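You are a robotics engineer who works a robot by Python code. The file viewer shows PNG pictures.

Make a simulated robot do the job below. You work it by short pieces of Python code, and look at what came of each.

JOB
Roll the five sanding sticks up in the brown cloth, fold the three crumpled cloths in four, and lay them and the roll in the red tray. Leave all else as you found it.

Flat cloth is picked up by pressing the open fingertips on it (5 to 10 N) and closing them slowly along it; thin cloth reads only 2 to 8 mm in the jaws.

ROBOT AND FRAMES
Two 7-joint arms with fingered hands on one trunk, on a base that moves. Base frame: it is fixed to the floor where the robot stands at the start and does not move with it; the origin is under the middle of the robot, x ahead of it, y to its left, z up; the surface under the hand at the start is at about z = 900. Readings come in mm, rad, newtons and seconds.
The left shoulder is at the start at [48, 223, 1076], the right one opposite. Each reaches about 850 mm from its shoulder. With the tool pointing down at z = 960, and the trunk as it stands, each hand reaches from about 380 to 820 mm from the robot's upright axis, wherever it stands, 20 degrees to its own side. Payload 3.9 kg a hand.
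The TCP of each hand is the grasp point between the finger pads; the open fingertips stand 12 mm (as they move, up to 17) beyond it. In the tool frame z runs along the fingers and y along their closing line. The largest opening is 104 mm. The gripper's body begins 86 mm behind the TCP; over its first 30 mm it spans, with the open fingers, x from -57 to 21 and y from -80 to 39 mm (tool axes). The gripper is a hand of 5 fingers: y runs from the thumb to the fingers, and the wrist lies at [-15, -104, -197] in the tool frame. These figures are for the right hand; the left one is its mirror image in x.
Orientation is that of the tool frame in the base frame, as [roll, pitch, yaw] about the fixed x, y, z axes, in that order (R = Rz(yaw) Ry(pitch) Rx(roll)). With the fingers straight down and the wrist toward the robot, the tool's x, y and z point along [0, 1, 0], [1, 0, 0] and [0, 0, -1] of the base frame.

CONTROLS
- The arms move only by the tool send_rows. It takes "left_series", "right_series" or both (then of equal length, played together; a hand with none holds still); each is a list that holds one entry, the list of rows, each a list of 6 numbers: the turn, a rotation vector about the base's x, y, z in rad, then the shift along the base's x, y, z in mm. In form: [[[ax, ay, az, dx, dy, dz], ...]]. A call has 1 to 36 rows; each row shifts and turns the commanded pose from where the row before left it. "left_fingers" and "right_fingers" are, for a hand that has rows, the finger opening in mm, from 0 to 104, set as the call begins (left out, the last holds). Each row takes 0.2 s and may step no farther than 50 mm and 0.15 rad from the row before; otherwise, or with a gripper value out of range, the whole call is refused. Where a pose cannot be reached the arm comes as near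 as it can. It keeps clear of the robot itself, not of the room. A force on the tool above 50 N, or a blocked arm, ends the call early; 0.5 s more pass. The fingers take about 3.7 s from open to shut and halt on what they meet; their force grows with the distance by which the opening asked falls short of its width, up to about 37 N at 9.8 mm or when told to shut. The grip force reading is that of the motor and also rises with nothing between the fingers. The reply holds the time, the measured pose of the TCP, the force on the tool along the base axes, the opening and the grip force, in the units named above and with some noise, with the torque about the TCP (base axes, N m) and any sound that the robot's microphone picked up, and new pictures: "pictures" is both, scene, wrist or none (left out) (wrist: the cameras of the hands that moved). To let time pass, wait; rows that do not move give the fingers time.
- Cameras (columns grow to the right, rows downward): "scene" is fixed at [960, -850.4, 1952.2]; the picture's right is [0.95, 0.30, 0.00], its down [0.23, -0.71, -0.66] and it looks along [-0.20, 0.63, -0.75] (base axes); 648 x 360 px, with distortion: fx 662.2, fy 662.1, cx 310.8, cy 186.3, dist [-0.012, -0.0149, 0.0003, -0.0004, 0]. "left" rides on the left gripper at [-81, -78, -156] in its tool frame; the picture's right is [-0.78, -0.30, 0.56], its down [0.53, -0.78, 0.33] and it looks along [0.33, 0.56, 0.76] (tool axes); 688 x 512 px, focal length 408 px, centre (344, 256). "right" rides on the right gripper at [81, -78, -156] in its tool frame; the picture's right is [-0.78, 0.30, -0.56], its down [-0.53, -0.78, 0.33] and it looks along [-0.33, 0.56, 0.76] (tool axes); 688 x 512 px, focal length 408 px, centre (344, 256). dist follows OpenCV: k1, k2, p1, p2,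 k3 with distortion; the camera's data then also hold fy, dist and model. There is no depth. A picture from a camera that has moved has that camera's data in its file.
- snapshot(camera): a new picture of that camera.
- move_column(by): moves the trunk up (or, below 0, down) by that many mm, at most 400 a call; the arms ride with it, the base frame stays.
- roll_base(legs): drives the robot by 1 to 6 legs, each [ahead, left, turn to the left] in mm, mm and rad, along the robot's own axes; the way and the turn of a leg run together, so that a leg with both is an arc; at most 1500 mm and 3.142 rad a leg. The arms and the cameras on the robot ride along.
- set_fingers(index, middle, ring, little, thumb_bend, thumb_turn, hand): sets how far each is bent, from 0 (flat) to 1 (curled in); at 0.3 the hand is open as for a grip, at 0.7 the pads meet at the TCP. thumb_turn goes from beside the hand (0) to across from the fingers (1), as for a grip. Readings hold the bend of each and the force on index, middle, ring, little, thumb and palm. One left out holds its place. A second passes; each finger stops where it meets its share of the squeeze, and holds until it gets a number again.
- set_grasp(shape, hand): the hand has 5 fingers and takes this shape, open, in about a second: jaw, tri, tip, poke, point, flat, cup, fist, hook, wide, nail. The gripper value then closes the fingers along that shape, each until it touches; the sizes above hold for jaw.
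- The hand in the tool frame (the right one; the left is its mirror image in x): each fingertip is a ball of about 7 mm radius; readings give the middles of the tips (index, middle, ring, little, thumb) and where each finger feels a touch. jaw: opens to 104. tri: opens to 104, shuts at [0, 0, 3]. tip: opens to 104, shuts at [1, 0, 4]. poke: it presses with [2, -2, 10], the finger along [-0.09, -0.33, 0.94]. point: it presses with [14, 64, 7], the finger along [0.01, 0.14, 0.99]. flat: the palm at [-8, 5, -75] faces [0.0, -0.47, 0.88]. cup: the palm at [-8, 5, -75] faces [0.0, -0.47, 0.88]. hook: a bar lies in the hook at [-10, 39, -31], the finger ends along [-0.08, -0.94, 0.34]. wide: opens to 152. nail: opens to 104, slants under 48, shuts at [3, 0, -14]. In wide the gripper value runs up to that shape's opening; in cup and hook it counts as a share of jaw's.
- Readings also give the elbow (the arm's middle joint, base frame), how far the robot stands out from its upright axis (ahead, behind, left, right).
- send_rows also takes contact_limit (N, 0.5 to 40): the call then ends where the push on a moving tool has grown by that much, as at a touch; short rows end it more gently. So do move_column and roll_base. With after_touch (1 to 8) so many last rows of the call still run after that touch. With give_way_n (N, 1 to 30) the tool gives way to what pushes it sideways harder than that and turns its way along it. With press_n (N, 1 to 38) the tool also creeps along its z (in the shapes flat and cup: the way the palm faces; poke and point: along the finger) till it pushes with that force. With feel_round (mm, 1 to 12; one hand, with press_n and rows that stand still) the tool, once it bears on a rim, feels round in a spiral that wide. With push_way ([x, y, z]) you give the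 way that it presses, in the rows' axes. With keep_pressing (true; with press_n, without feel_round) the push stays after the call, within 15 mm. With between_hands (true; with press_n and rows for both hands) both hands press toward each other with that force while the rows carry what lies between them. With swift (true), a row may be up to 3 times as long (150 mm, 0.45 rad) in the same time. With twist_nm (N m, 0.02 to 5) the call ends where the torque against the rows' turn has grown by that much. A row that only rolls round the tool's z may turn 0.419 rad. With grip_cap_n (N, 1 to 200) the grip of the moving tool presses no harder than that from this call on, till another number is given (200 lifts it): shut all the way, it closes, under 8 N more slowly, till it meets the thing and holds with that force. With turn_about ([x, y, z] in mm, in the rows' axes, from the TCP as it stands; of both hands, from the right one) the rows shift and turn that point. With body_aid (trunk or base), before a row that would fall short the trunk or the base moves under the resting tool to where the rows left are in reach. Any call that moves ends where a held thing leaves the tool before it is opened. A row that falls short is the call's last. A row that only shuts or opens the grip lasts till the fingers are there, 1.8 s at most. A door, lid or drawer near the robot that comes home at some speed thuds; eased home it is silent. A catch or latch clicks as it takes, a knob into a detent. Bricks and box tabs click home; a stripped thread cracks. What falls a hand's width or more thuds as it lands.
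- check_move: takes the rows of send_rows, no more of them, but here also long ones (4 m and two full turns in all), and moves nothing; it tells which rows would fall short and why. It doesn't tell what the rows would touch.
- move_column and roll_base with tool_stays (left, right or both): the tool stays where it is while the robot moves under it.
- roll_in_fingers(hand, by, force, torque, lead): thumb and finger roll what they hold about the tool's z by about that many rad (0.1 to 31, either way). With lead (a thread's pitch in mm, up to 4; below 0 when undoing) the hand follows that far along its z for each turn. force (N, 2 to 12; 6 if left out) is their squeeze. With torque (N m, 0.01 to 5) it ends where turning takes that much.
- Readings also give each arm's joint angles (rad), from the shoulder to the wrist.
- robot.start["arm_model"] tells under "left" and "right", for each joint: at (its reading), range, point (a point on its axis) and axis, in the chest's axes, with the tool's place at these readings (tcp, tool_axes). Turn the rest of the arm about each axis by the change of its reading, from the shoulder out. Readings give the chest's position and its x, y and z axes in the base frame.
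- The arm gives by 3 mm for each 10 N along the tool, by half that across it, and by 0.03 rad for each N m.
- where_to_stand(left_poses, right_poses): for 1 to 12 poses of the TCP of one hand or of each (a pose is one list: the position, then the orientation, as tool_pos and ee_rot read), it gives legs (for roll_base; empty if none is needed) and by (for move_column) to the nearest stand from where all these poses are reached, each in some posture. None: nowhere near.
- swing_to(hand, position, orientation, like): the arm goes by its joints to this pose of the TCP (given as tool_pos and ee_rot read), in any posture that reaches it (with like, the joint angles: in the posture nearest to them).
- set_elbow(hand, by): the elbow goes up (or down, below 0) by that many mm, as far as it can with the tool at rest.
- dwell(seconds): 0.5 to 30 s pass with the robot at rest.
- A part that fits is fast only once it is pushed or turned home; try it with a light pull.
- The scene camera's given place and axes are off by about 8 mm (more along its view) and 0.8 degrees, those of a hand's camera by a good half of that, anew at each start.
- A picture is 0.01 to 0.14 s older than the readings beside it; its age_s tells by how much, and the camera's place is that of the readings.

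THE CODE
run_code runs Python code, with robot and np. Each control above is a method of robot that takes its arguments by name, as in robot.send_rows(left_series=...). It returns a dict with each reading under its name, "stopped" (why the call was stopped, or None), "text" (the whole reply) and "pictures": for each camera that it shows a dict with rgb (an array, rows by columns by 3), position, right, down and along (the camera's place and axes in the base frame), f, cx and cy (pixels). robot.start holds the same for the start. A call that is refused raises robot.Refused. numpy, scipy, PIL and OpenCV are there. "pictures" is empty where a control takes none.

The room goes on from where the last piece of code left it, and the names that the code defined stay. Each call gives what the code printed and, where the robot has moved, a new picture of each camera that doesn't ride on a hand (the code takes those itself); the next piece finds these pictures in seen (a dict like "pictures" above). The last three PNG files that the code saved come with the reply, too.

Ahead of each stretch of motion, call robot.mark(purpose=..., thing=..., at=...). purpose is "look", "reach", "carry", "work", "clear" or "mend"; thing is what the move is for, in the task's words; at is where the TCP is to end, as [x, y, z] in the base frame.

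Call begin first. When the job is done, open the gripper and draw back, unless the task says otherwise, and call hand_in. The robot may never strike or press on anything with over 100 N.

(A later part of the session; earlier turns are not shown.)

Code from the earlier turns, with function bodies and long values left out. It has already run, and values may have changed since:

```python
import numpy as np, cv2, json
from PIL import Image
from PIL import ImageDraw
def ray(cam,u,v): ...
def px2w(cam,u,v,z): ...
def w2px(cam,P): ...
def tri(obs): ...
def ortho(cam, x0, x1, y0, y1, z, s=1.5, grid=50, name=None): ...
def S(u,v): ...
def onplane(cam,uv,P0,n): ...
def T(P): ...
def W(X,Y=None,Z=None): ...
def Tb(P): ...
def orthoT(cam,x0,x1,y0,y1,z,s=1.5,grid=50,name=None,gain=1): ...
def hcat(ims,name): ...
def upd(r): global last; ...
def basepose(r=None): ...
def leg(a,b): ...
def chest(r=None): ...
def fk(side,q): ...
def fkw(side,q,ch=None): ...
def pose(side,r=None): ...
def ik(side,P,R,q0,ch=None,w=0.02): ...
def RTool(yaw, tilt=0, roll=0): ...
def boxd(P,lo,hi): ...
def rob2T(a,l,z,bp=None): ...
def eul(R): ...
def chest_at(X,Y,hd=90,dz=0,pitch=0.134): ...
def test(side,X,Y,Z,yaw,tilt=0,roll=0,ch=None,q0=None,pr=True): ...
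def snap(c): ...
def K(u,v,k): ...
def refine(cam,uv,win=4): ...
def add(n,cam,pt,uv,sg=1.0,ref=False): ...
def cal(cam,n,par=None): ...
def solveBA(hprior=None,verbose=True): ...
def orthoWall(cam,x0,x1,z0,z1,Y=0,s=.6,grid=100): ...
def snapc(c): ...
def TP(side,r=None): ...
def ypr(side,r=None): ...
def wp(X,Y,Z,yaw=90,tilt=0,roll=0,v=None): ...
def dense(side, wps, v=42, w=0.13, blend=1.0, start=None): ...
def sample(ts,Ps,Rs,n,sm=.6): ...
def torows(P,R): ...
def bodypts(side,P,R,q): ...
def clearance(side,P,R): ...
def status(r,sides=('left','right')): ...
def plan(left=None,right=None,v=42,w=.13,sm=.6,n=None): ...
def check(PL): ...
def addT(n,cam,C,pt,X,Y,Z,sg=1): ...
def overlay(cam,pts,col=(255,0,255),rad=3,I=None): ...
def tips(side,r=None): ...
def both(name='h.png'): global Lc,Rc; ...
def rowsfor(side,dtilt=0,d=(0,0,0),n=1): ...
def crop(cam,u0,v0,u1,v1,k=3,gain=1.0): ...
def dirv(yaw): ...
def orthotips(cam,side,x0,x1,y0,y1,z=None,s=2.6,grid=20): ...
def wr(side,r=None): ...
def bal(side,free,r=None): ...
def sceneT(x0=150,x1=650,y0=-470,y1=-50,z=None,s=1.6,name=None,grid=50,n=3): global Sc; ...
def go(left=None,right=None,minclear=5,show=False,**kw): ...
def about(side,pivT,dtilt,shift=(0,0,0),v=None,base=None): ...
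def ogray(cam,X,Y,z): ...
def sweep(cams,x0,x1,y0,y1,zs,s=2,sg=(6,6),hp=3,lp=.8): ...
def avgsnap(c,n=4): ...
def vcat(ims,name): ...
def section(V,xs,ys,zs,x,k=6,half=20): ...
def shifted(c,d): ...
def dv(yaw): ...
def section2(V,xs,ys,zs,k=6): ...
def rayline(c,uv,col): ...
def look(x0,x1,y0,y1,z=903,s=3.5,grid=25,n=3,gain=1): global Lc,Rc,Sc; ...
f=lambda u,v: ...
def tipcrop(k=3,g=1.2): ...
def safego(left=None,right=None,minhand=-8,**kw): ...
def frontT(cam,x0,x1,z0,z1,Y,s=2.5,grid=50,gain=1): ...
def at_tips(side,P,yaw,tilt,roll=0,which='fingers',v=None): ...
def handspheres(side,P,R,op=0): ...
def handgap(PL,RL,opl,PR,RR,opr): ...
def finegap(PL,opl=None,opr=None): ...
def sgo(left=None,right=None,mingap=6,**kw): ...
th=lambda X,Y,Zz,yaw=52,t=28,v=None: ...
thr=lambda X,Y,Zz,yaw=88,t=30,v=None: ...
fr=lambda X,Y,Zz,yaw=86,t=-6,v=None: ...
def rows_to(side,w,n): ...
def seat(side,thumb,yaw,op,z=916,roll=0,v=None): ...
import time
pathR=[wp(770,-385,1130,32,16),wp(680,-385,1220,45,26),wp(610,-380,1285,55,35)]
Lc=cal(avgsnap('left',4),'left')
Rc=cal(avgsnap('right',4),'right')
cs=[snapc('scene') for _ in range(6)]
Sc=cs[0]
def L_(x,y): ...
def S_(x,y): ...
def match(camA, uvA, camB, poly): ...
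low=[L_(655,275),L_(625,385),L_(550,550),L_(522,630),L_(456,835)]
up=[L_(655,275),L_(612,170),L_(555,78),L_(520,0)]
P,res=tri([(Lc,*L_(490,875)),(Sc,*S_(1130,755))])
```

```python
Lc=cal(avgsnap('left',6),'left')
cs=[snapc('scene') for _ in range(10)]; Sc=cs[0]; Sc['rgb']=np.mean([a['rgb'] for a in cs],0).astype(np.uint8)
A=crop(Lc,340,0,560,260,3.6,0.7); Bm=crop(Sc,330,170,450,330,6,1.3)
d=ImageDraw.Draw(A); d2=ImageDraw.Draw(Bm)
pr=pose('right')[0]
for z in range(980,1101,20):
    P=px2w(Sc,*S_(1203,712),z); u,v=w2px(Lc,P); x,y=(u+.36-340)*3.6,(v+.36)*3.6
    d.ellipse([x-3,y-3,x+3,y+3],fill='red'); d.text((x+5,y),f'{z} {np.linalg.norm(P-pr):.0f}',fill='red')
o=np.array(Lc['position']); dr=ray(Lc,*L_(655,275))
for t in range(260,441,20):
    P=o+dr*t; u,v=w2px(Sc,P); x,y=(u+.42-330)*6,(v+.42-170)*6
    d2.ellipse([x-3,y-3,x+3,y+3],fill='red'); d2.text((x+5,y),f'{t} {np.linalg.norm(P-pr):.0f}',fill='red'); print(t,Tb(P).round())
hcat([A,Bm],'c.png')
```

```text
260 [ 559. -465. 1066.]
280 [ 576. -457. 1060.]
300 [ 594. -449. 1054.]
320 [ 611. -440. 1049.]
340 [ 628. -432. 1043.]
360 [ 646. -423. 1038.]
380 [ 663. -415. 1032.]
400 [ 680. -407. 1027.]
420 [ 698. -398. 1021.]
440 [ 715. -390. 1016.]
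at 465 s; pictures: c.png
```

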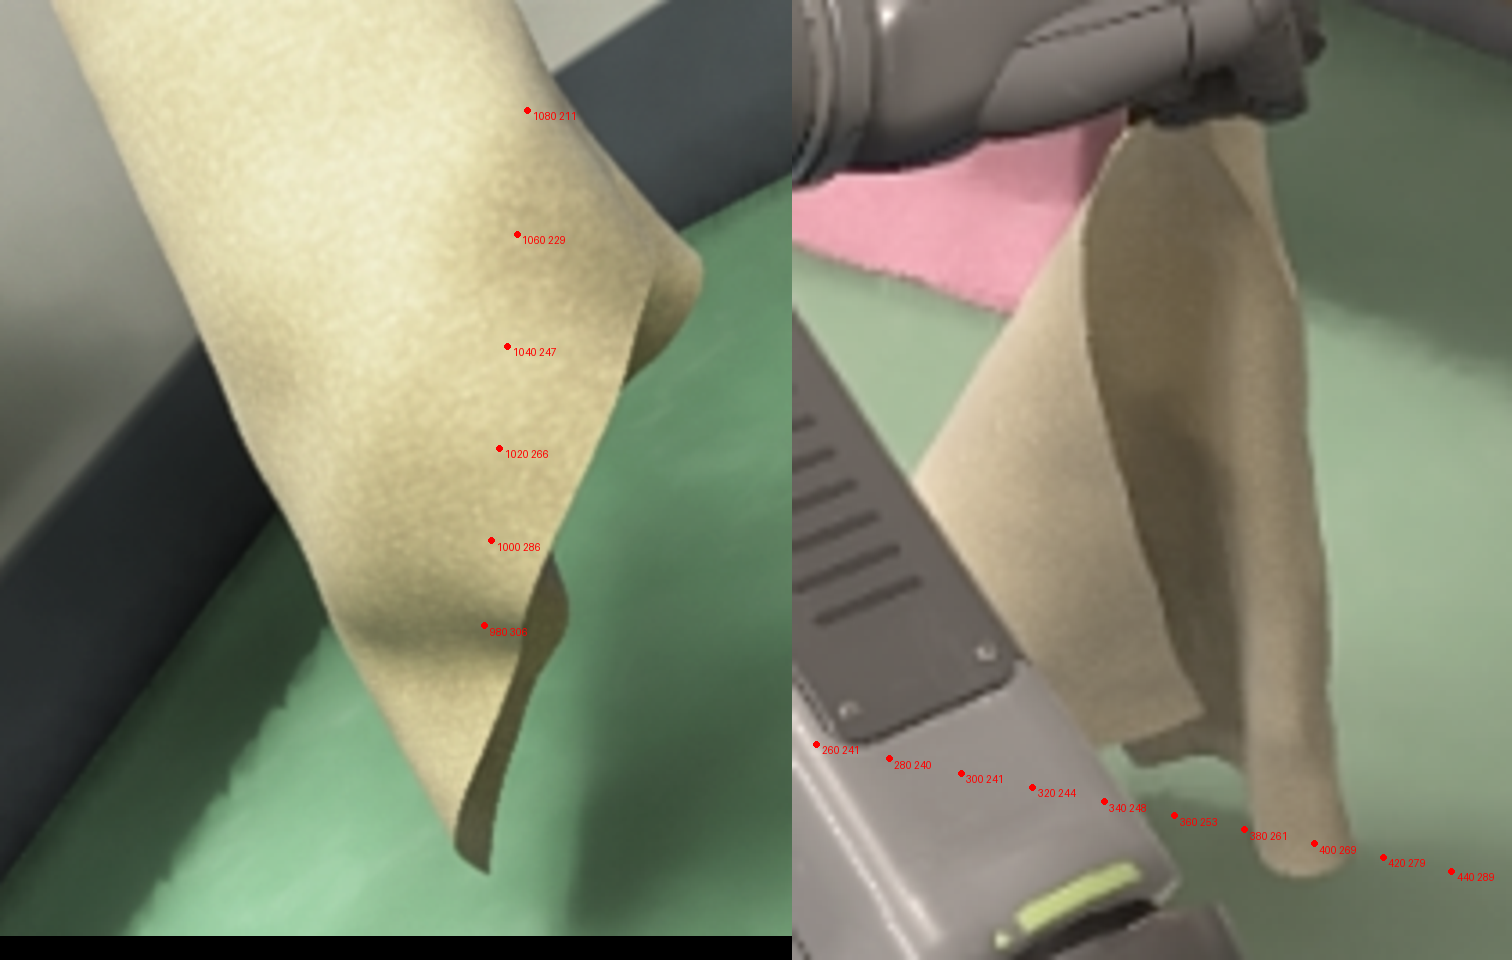

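```python
for R_ in [(585,-385,1285,100,32),(570,-385,1285,105,30)]:
  for L in [(425,-385,1055,90,0,-65),(425,-385,1055,95,0,-75),(425,-385,1055,80,0,-55)]:
    print(R_,L); go(left=[wp(*L)],right=[wp(*R_)],dry=True)
  test('right',*R_)
```

```text
(585, -385, 1285, 100, 32) (425, -385, 1055, 90, 0, -65)
left rows 13 near {} ikerr 0.0 q [ 1.45  0.53 -1.12  1.99 -2.3   0.88 -1.21]
right rows 13 near {} ikerr 0.0 q [ 2.67  1.02 -1.7   1.8  -1.65  1.16 -2.43]
hands apart (183, 'cam', 'cam', 5)
every row is in reach
left fingertips at the last pose, as now bent (base frame): [[730.0, -187.0, 1061.0], [723.0, -185.0, 1045.0], [658.0, -205.0, 1055.0], [647.0, -204.0, 1048.0], [717.0, -234.0, 1053.0]]
right fingertips at the last pose, as now bent (base frame): [[865.0, -237.0, 1283.0], [883.0, -236.0, 1281.0], [900.0, -278.0, 1338.0], [912.0, -283.0, 1342.0], [874.0, -239.0, 1281.0]]
(585, -385, 1285, 100, 32) (425, -385, 1055, 95, 0, -75)
left rows 14 near {} ikerr 0.0 q [ 1.24  0.49 -0.99  2.06 -2.56  0.89 -1.06]
right rows 14 near {} ikerr 0.0 q [ 2.67  1.02 -1.7   1.8  -1.65  1.16 -2.43]
hands apart (187, 'body', 'cam', 0)
every row is in reach
left fingertips at the last pose, as now bent (base frame): [[727.0, -186.0, 1062.0], [722.0, -185.0, 1045.0], [658.0, -210.0, 1045.0], [649.0, -210.0, 1036.0], [719.0, -234.0, 1054.0]]
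right fingertips at the last pose, as now bent (base frame): [[865.0, -237.0, 1283.0], [883.0, -236.0, 1281.0], [900.0, -278.0, 1338.0], [912.0, -283.0, 1342.0], [874.0, -240.0, 1281.0]]
(585, -385, 1285, 100, 32) (425, -385, 1055, 80, 0, -55)
left rows 11 near {} ikerr 0.0 q [ 1.64  0.54 -1.25  1.85 -1.92  0.82 -1.56]
right rows 11 near {} ikerr 0.0 q [ 2.67  1.02 -1.7   1.8  -1.65  1.16 -2.43]
hands apart (174, 'cam', 'cam', 4)
every row is in reach
left fingertips at the last pose, as now bent (base frame): [[735.0, -189.0, 1060.0], [725.0, -186.0, 1045.0], [661.0, -194.0, 1065.0], [649.0, -191.0, 1060.0], [712.0, -233.0, 1053.0]]
right fingertips at the last pose, as now bent (base frame): [[865.0, -237.0, 1283.0], [883.0, -236.0, 1281.0], [900.0, -278.0, 1338.0], [911.0, -283.0, 1342.0], [874.0, -239.0, 1281.0]]
right (585, -385, 1285, 100, 32, 0) [ 2.65  1.02 -1.68  1.8  -1.66  1.17 -2.43] err 0.0 0.0 elbow [ 831. -732. 1232.] wrist [ 633. -573. 1397.]
(570, -385, 1285, 105, 30) (425, -385, 1055, 90, 0, -65)
left rows 13 near {} ikerr 0.0 q [ 1.45  0.53 -1.12  1.99 -2.3   0.88 -1.21]
right rows 13 near {} ikerr 0.0 q [ 2.64  0.99 -1.67  1.75 -1.56  1.14 -2.52]
hands apart (183, 'cam', 'cam', 5)
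every row is in reach
left fingertips at the last pose, as now bent (base frame): [[730.0, -187.0, 1061.0], [723.0, -185.0, 1045.0], [658.0, -205.0, 1055.0], [647.0, -204.0, 1048.0], [717.0, -234.0, 1053.0]]
right fingertips at the last pose, as now bent (base frame): [[851.0, -235.0, 1283.0], [868.0, -233.0, 1281.0], [888.0, -271.0, 1340.0], [901.0, -274.0, 1343.0], [860.0, -237.0, 1281.0]]
(570, -385, 1285, 105, 30) (425, -385, 1055, 95, 0, -75)
left rows 14 near {} ikerr 0.0 q [ 1.24  0.49 -0.99  2.06 -2.56  0.89 -1.06]
right rows 14 near {} ikerr 0.0 q [ 2.64  0.99 -1.67  1.75 -1.56  1.14 -2.52]
hands apart (187, 'body', 'cam', 0)
every row is in reach
left fingertips at the last pose, as now bent (base frame): [[727.0, -186.0, 1062.0], [722.0, -185.0, 1045.0], [658.0, -210.0, 1045.0], [649.0, -210.0, 1036.0], [719.0, -234.0, 1054.0]]
right fingertips at the last pose, as now bent (base frame): [[851.0, -235.0, 1283.0], [869.0, -233.0, 1281.0], [888.0, -271.0, 1340.0], [901.0, -274.0, 1343.0], [860.0, -237.0, 1281.0]]
(570, -385, 1285, 105, 30) (425, -385, 1055, 80, 0, -55)
left rows 11 near {} ikerr 0.0 q [ 1.64  0.54 -1.25  1.85 -1.92  0.82 -1.56]
right rows 11 near {} ikerr 0.0 q [ 2.63  0.99 -1.67  1.75 -1.56  1.15 -2.52]
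hands apart (174, 'cam', 'cam', 4)
every row is in reach
left fingertips at the last pose, as now bent (base frame): [[735.0, -189.0, 1060.0], [725.0, -186.0, 1045.0], [661.0, -194.0, 1065.0], [649.0, -191.0, 1060.0], [712.0, -233.0, 1053.0]]
right fingertips at the last pose, as now bent (base frame): [[850.0, -235.0, 1283.0], [868.0, -233.0, 1281.0], [888.0, -271.0, 1340.0], [900.0, -275.0, 1343.0], [859.0, -237.0, 1281.0]]
right (570, -385, 1285, 105, 30, 0) [ 2.6   0.99 -1.63  1.75 -1.58  1.16 -2.52] err 0.0 0.0 elbow [ 827. -722. 1232.] wrist [ 633. -564. 1404.]
at 465 s; pictures: scene
```

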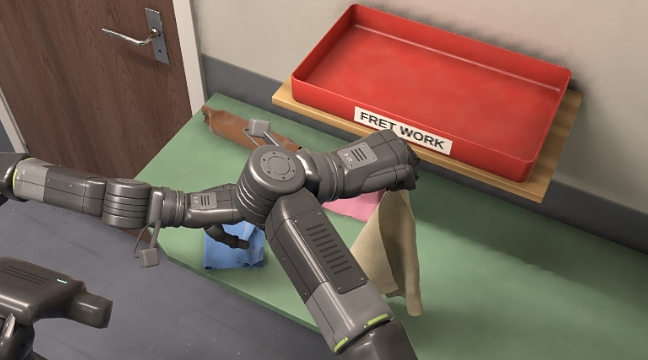

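```python
robot.mark(purpose='reach',thing='yellow cloth',at=W(440,-365,1055).tolist())
r=sgo(left=[wp(440,-365,1055,90,0,-60)],right=[wp(598,-385,1287,107,32)],v=34,w=.12)
time.sleep(1.0)
both(); both()
cs=[snapc('scene') for _ in range(6)]; Sc=cs[0]; Sc['rgb']=np.mean([a['rgb'] for a in cs],0).astype(np.uint8)
hcat([crop(Lc,300,100,688,512,2.3,0.8),crop(Sc,320,170,450,330,6,1.25)],'c.png')
```

```text
left T [ 440.9 -365.6 1054.4] ypr [ 89.9   0.4 -60. ] F [-0.6, 0.0, -1.2] w 33.3 g 0.1 ff [0.0, 0.0, 0.0, 0.1, 0.0, 0.0]
right T [ 599.1 -385.2 1286.8] ypr [107.1  32.1   0. ] F [0.7, 0.3, -0.1] w 0.0 g 22.1 ff [0.1, 0.1, 0.1, 0.1, 0.0, 0.0]
t 467.9 stopped None ["left joints allow a turn about the tool's z of: [3.142, -6.283]", "right joints allow a turn about the tool's z of: [2.618, -0.175]"]
at 474 s; pictures: scene, h.png, c.png
```

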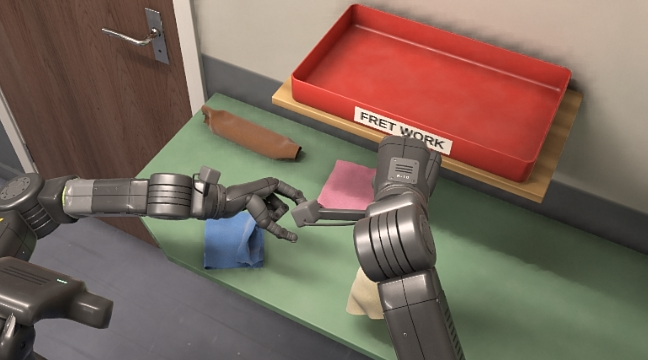

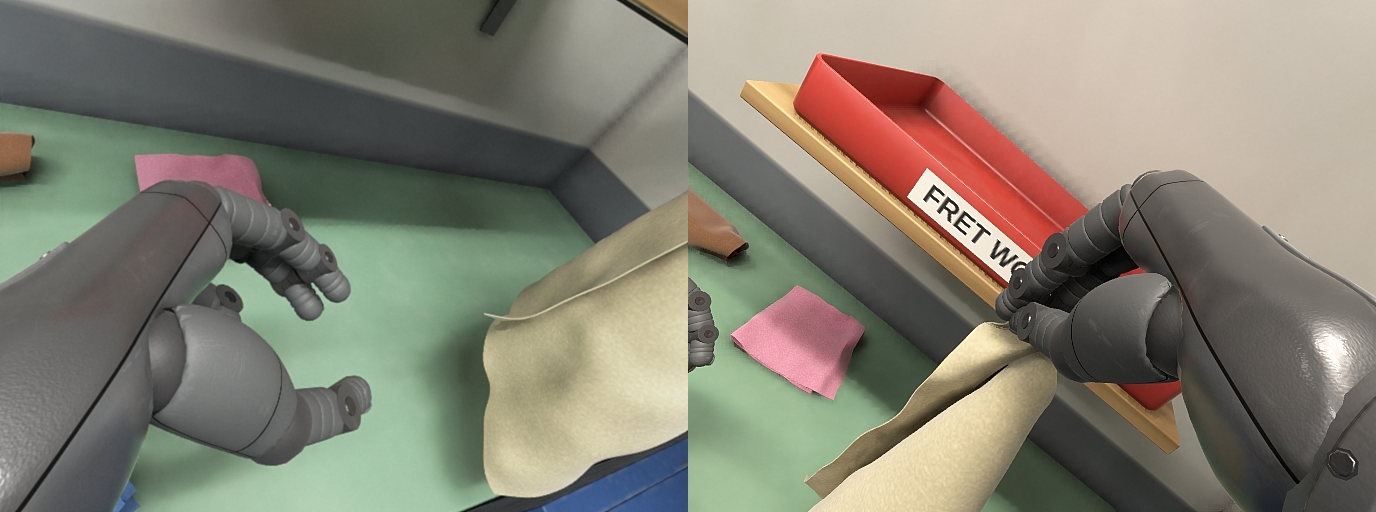

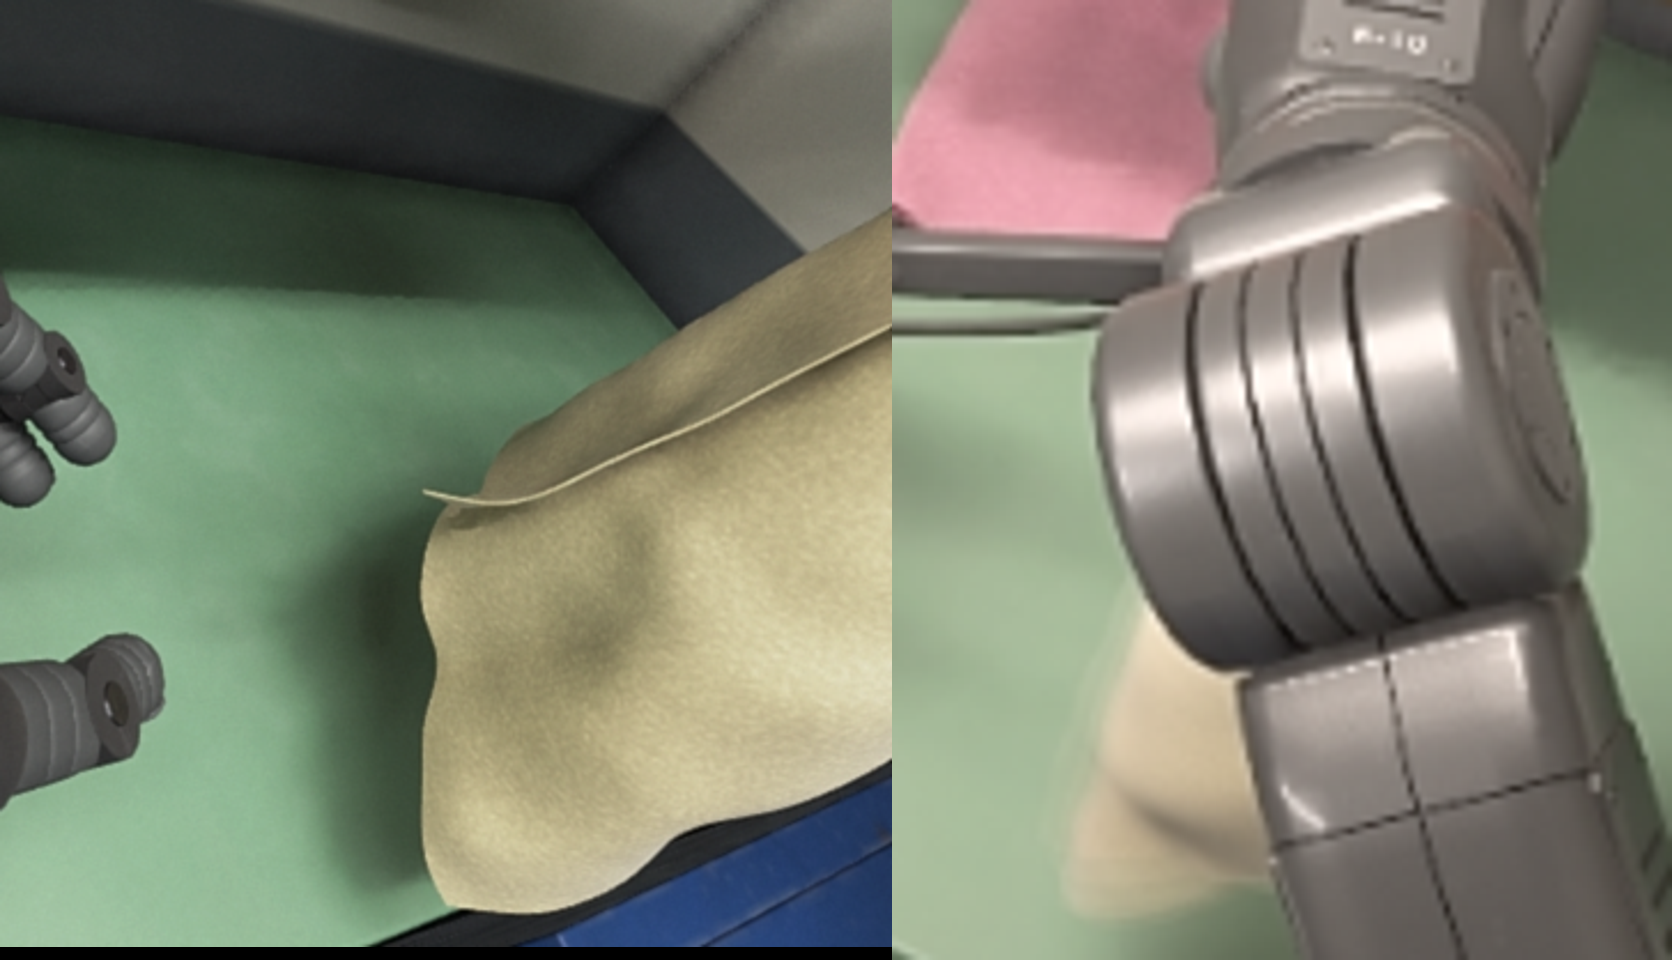

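```python
Ls=[snapc('left') for _ in range(3)]
Lc=cal(avgsnap('left',3),'left'); Rc=cal(avgsnap('right',3),'right'); RcTray2=Rc
print([float(np.abs(a['rgb'][280:512,460:688].astype(float)-Lc['rgb'][280:512,460:688]).mean()) for a in Ls])
hcat([crop(Lc,460,220,688,420,4,1),crop(Rc,90,300,380,512,3.6,1.1)],'c.png')
```

```text
[40.875781407541844, 37.775383141762454, 25.45610884250857]
at 478 s; pictures: c.png
```

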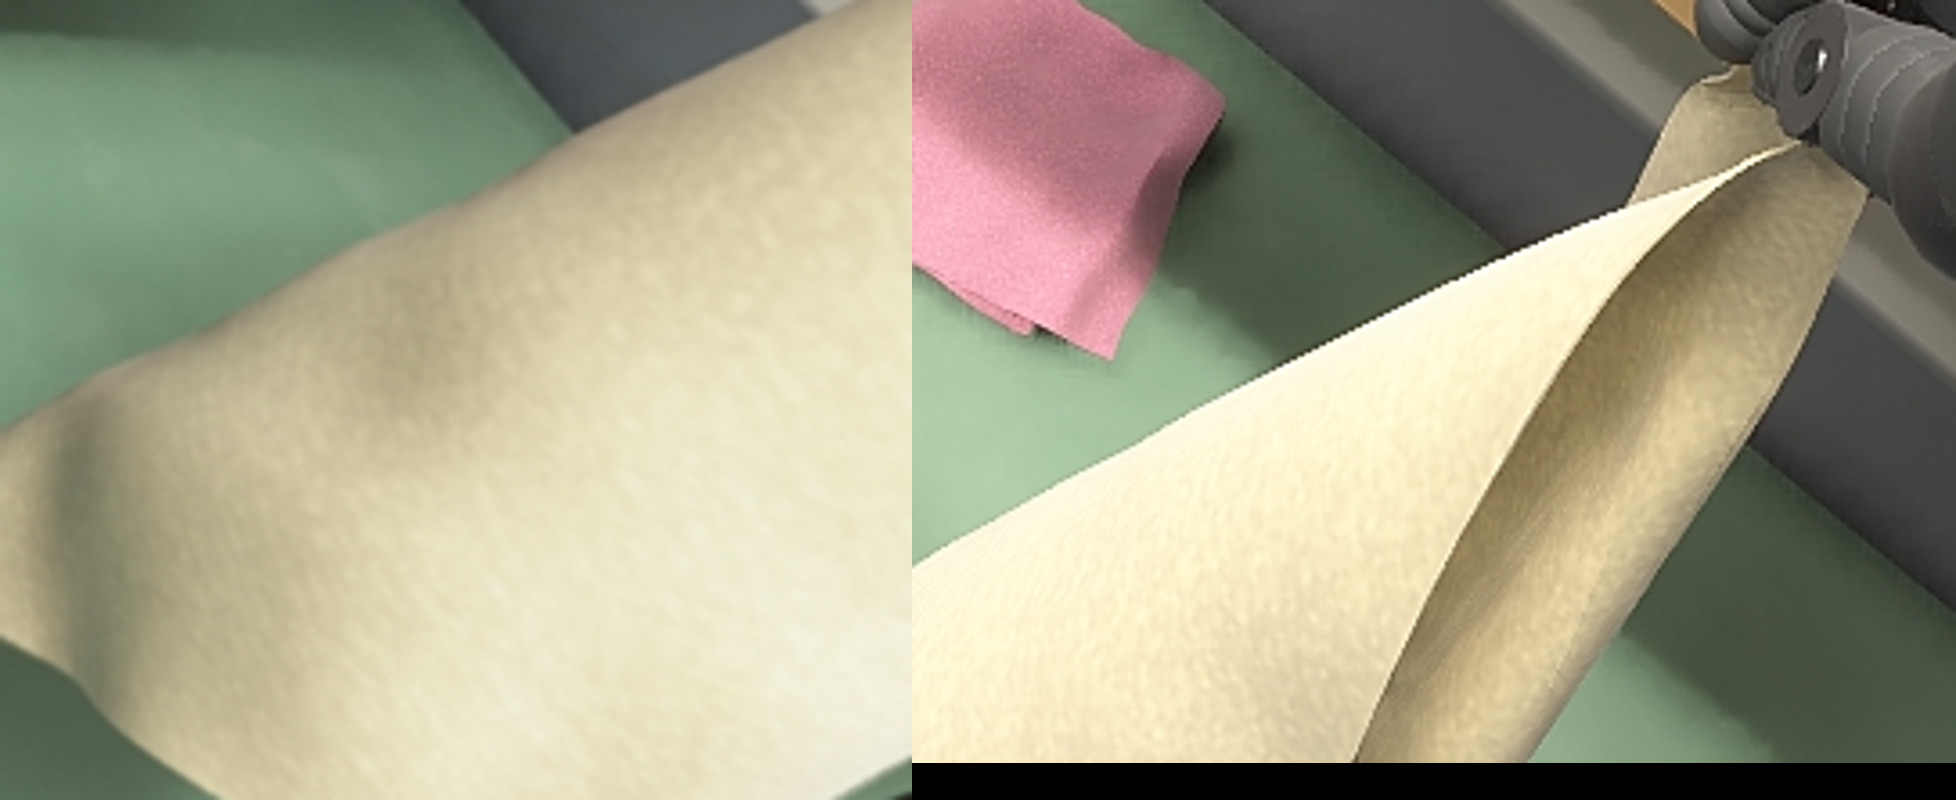

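```python
Ls=[snapc('left') for _ in range(3)]
Lc=cal(avgsnap('left',3),'left'); Rc=cal(avgsnap('right',3),'right')
print([float(np.abs(a['rgb'][280:512,460:688].astype(float)-Lc['rgb'][280:512,460:688]).mean()) for a in Ls])
hcat([Image.fromarray(Lc['rgb']),Image.fromarray(Rc['rgb'])],'h.png')
cs=[snapc('scene') for _ in range(6)]; Sc=cs[0]; Sc['rgb']=np.mean([a['rgb'] for a in cs],0).astype(np.uint8)
hcat([crop(Lc,380,200,688,512,2.8,0.8),crop(Sc,300,190,450,350,5.5,1.25)],'c.png')
```

```text
[4.7169477213147815, 8.248216626335955, 9.682880873159911]
at 478 s; pictures: h.png, c.png
```

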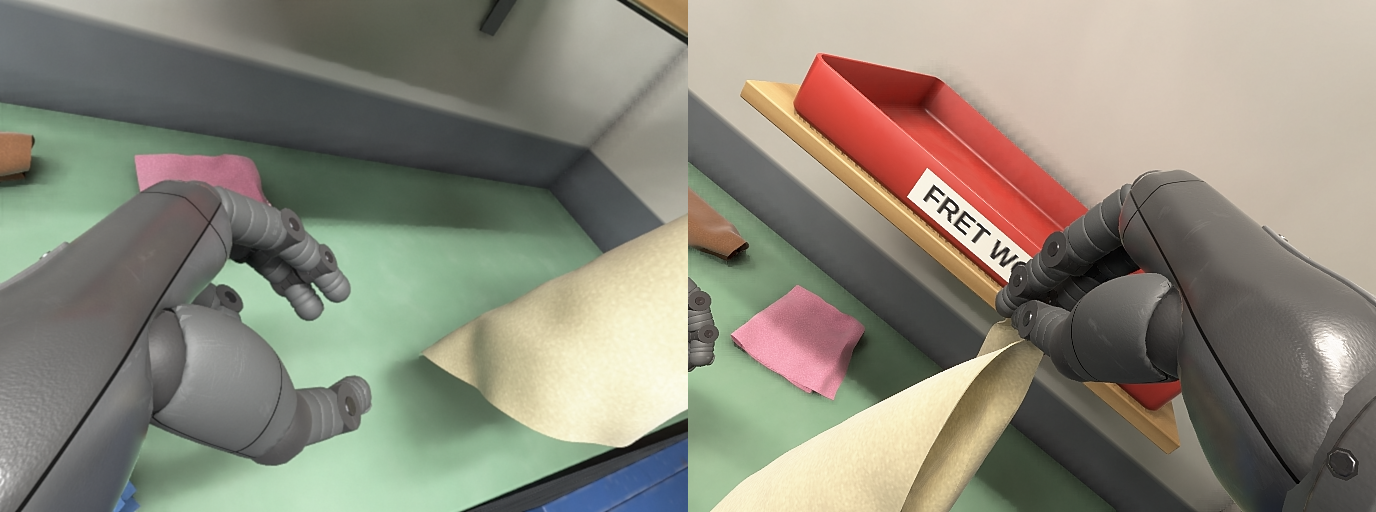

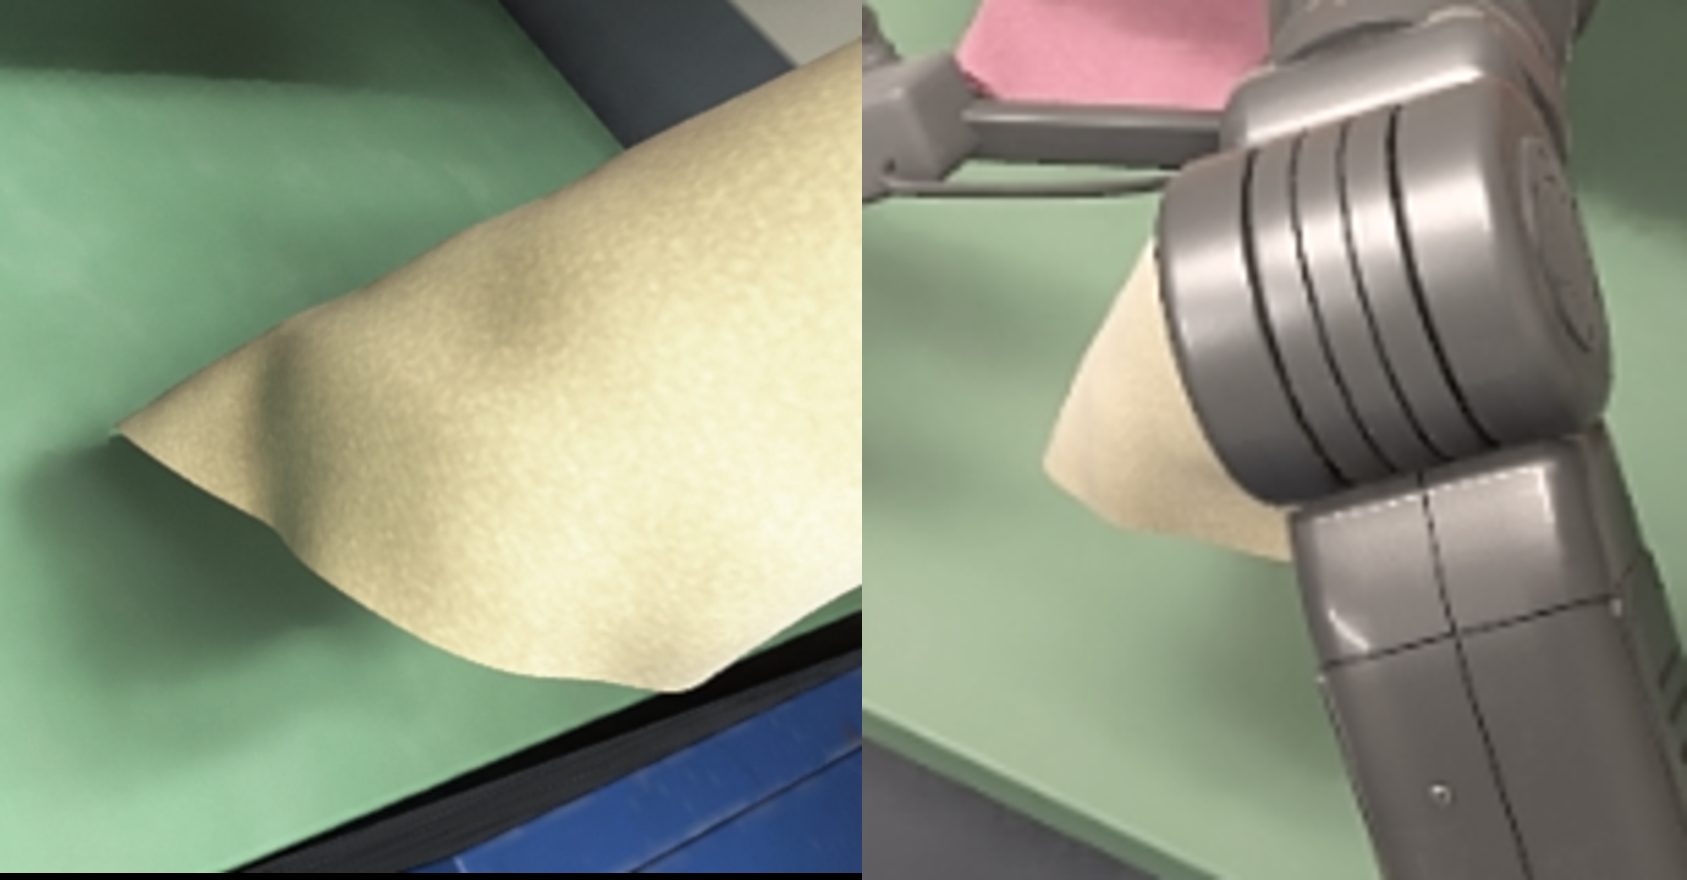

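```python
ims=[];ims2=[]
for i in range(6):
    r=upd(robot.dwell(seconds=0.6)); a=snapc('left'); b=snapc('right')
    ims.append(crop(a,380,200,688,512,1.0,0.9)); ims2.append(crop(b,60,200,368,512,1.0,1.0)); print(r['time_s'])
hcat(ims,'a.png'); hcat(ims2,'b.png'); vcat([Image.open('a.png'),Image.open('b.png')],'c.png')
import os; os.remove('a.png'); os.remove('b.png')
```

```text
479.0
480.1
481.1
482.1
483.1
484.0
at 484 s; pictures: scene, c.png
```

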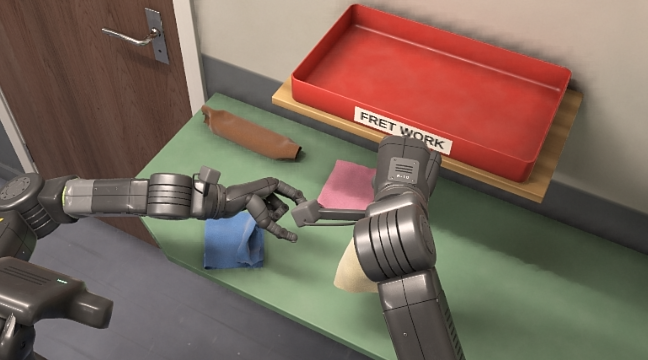

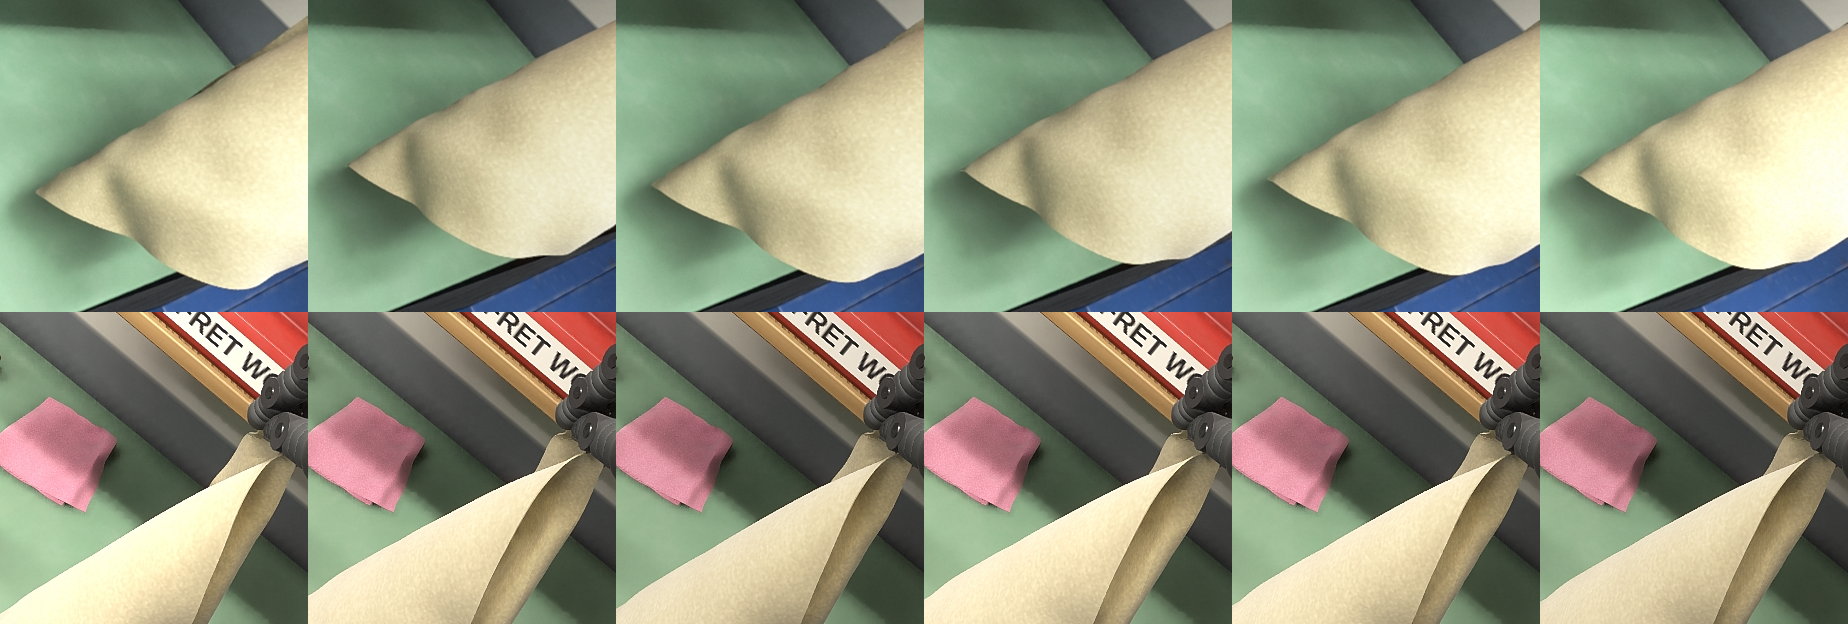

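```python
for R_ in [(580,-385,1287,105,15,35),(570,-385,1287,100,10,40),(570,-385,1287,110,15,45),(570,-385,1287,120,25,40),(570,-385,1287,130,25,40)]:
    print(R_); go(right=[wp(*R_)],dry=True); test('right',*R_)
```

```text
(580, -385, 1287, 105, 15, 35)
right rows 8 near {} ikerr 0.0 q [ 2.35  0.99 -1.43  1.37 -1.02  1.26 -2.7 ]
hands apart (243, 'cam', 'cam', 0)
every row is in reach
right fingertips at the last pose, as now bent (base frame): [[857.0, -234.0, 1291.0], [876.0, -240.0, 1280.0], [929.0, -248.0, 1325.0], [942.0, -248.0, 1321.0], [867.0, -235.0, 1290.0]]
right (580, -385, 1287, 105, 15, 35) [ 2.33  0.99 -1.4   1.37 -1.03  1.27 -2.69] err 0.0 0.0 elbow [ 827. -688. 1198.] wrist [ 737. -488. 1408.]
(570, -385, 1287, 100, 10, 40)
right rows 8 near {} ikerr 0.0 q [ 2.36  0.98 -1.44  1.38 -1.02  1.27 -2.54]
hands apart (243, 'cam', 'cam', 0)
every row is in reach
right fingertips at the last pose, as now bent (base frame): [[847.0, -231.0, 1292.0], [865.0, -239.0, 1279.0], [921.0, -247.0, 1320.0], [934.0, -248.0, 1316.0], [858.0, -232.0, 1290.0]]
right (570, -385, 1287, 100, 10, 40) [ 2.35  0.98 -1.42  1.38 -1.04  1.28 -2.54] err 0.0 0.0 elbow [ 824. -687. 1202.] wrist [ 728. -486. 1408.]
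(570, -385, 1287, 110, 15, 45)
right rows 9 near {} ikerr 0.0 q [ 2.25  0.99 -1.37  1.29 -0.83  1.25 -2.79]
hands apart (243, 'cam', 'cam', 0)
every row is in reach
right fingertips at the last pose, as now bent (base frame): [[847.0, -234.0, 1294.0], [865.0, -237.0, 1279.0], [925.0, -237.0, 1314.0], [937.0, -236.0, 1309.0], [857.0, -233.0, 1290.0]]
right (570, -385, 1287, 110, 15, 45) [ 2.21  0.98 -1.31  1.29 -0.86  1.26 -2.77] err 0.0 0.0 elbow [ 825. -674. 1181.] wrist [ 757. -460. 1384.]
(570, -385, 1287, 120, 25, 40)
right rows 9 near {} ikerr 0.0 q [ 2.02  0.95 -1.05  1.27 -0.88  1.3  -2.99]
hands apart (243, 'cam', 'cam', 0)
every row is in reach
right fingertips at the last pose, as now bent (base frame): [[847.0, -237.0, 1293.0], [865.0, -235.0, 1279.0], [924.0, -233.0, 1317.0], [936.0, -229.0, 1312.0], [857.0, -234.0, 1291.0]]
right (570, -385, 1287, 120, 25, 40) [ 2.02  0.95 -1.05  1.27 -0.88  1.29 -2.99] err 0.0 0.0 elbow [ 821. -654. 1154.] wrist [ 767. -450. 1371.]
(570, -385, 1287, 130, 25, 40)
right rows 10 near {} ikerr 0.1 q [ 1.76  0.62 -0.32  1.08 -1.3   1.74 -2.99]
hands apart (243, 'cam', 'cam', 0)
every row is in reach
right fingertips at the last pose, as now bent (base frame): [[847.0, -239.0, 1293.0], [865.0, -234.0, 1279.0], [922.0, -222.0, 1317.0], [933.0, -216.0, 1312.0], [856.0, -235.0, 1291.0]]
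right (570, -385, 1287, 130, 25, 40) [ 1.77  0.62 -0.33  1.09 -1.29  1.73 -2.99] err 0.2 0.001 elbow [ 750. -576. 1116.] wrist [ 775. -415. 1371.]
at 484 s; pictures: scene
```

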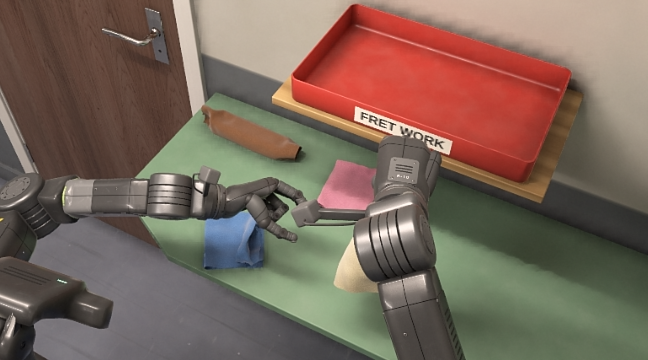

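```python
robot.mark(purpose='work',thing='yellow cloth',at=W(595,-385,1287).tolist())
r=sgo(right=[wp(595,-385,1287,108,12,40)],v=30,w=.10)
r=upd(robot.dwell(seconds=3.0))
both(); both()
Sc=snapc('scene')
hcat([crop(Lc,380,200,688,512,2.8,0.8),crop(Sc,300,150,470,350,4.4,1.25)],'c.png')
```

```text
right T [ 595.  -385.1 1287.5] ypr [107.7  11.9  40. ] F [-0.1, 0.1, -0.1] w 0.0 g 21.9 ff [0.1, 0.0, 0.0, 0.0, 0.0, 0.0]
t 486.8 stopped None ["right joints allow a turn about the tool's z of: [1.571, -0.175]"]
at 490 s; pictures: scene, h.png, c.png
```

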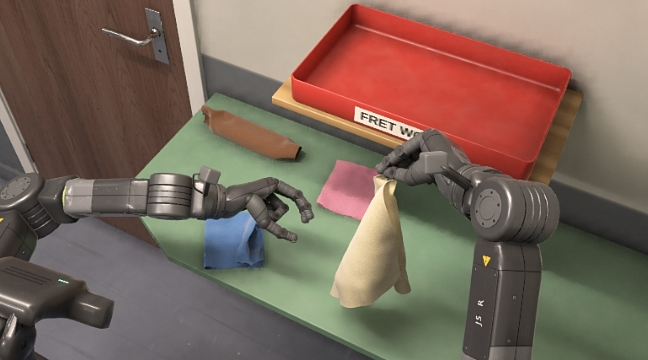

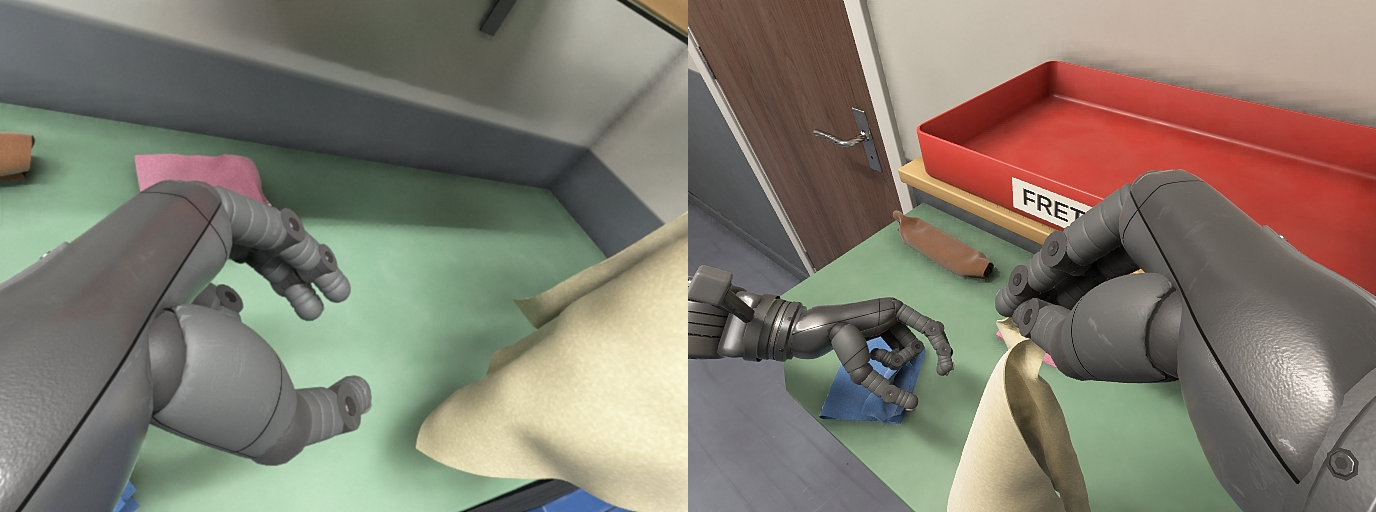

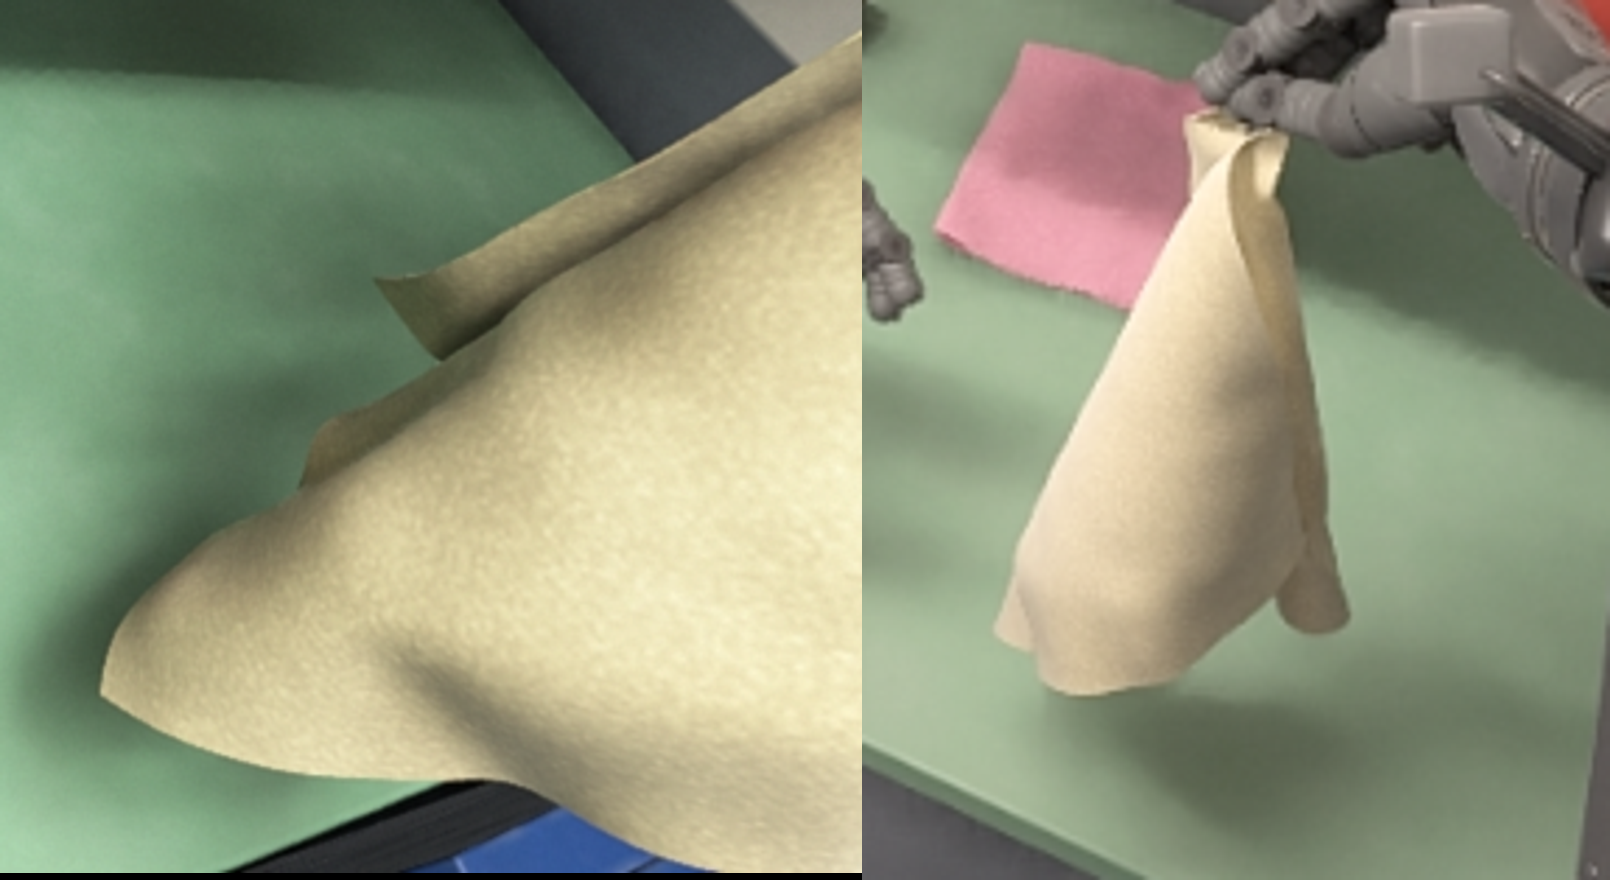

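```python
Lc=cal(avgsnap('left',3),'left'); Rc=cal(avgsnap('right',3),'right'); RcTray3=Rc
cs=[snapc('scene') for _ in range(6)]; Sc=cs[0]; Sc['rgb']=np.mean([a['rgb'] for a in cs],0).astype(np.uint8)
P,res=tri([(Lc,484,314),(RcTray2,118,481)]); print('D earlier',Tb(P).round(),res,np.linalg.norm(P-W(599.1,-385.2,1286.8)))
o=np.array(Lc['position']); print('cam',Tb(o).round()); pr=pose('right')[0]
B_=crop(Sc,300,150,470,350,4.4,1.25); d2=ImageDraw.Draw(B_)
dr=ray(Lc,514,299)
for t in range(260,441,20):
    P=o+dr*t; print(t,Tb(P).round(),round(np.linalg.norm(P-pr)),w2px(Rc,P).round())
    u,v=w2px(Sc,P); x,y=(u+.4-300)*4.4,(v+.4-150)*4.4; d2.ellipse([x-3,y-3,x+3,y+3],fill='red'); d2.text((x+5,y),f'{t}',fill='red')
hcat([crop(Rc,250,280,420,512,4,1.1),B_],'c.png')
```

```text
D earlier [ 573. -351. 1035.] [np.float64(4.6509200519784075), np.float64(4.650920051978334)] 255.72313494716053
cam [ 359. -438. 1202.]
260 [ 565. -355. 1067.] 224 [338. 427.]
280 [ 581. -349. 1057.] 233 [356. 437.]
300 [ 597. -343. 1047.] 244 [373. 445.]
320 [ 612. -336. 1036.] 256 [391. 454.]
340 [ 628. -330. 1026.] 269 [407. 463.]
360 [ 644. -324. 1016.] 283 [424. 471.]
380 [ 660. -317. 1005.] 297 [440. 479.]
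400 [ 676. -311.  995.] 312 [456. 487.]
420 [ 692. -304.  984.] 328 [472. 495.]
440 [ 708. -298.  974.] 344 [487. 503.]
at 490 s; pictures: c.png
```

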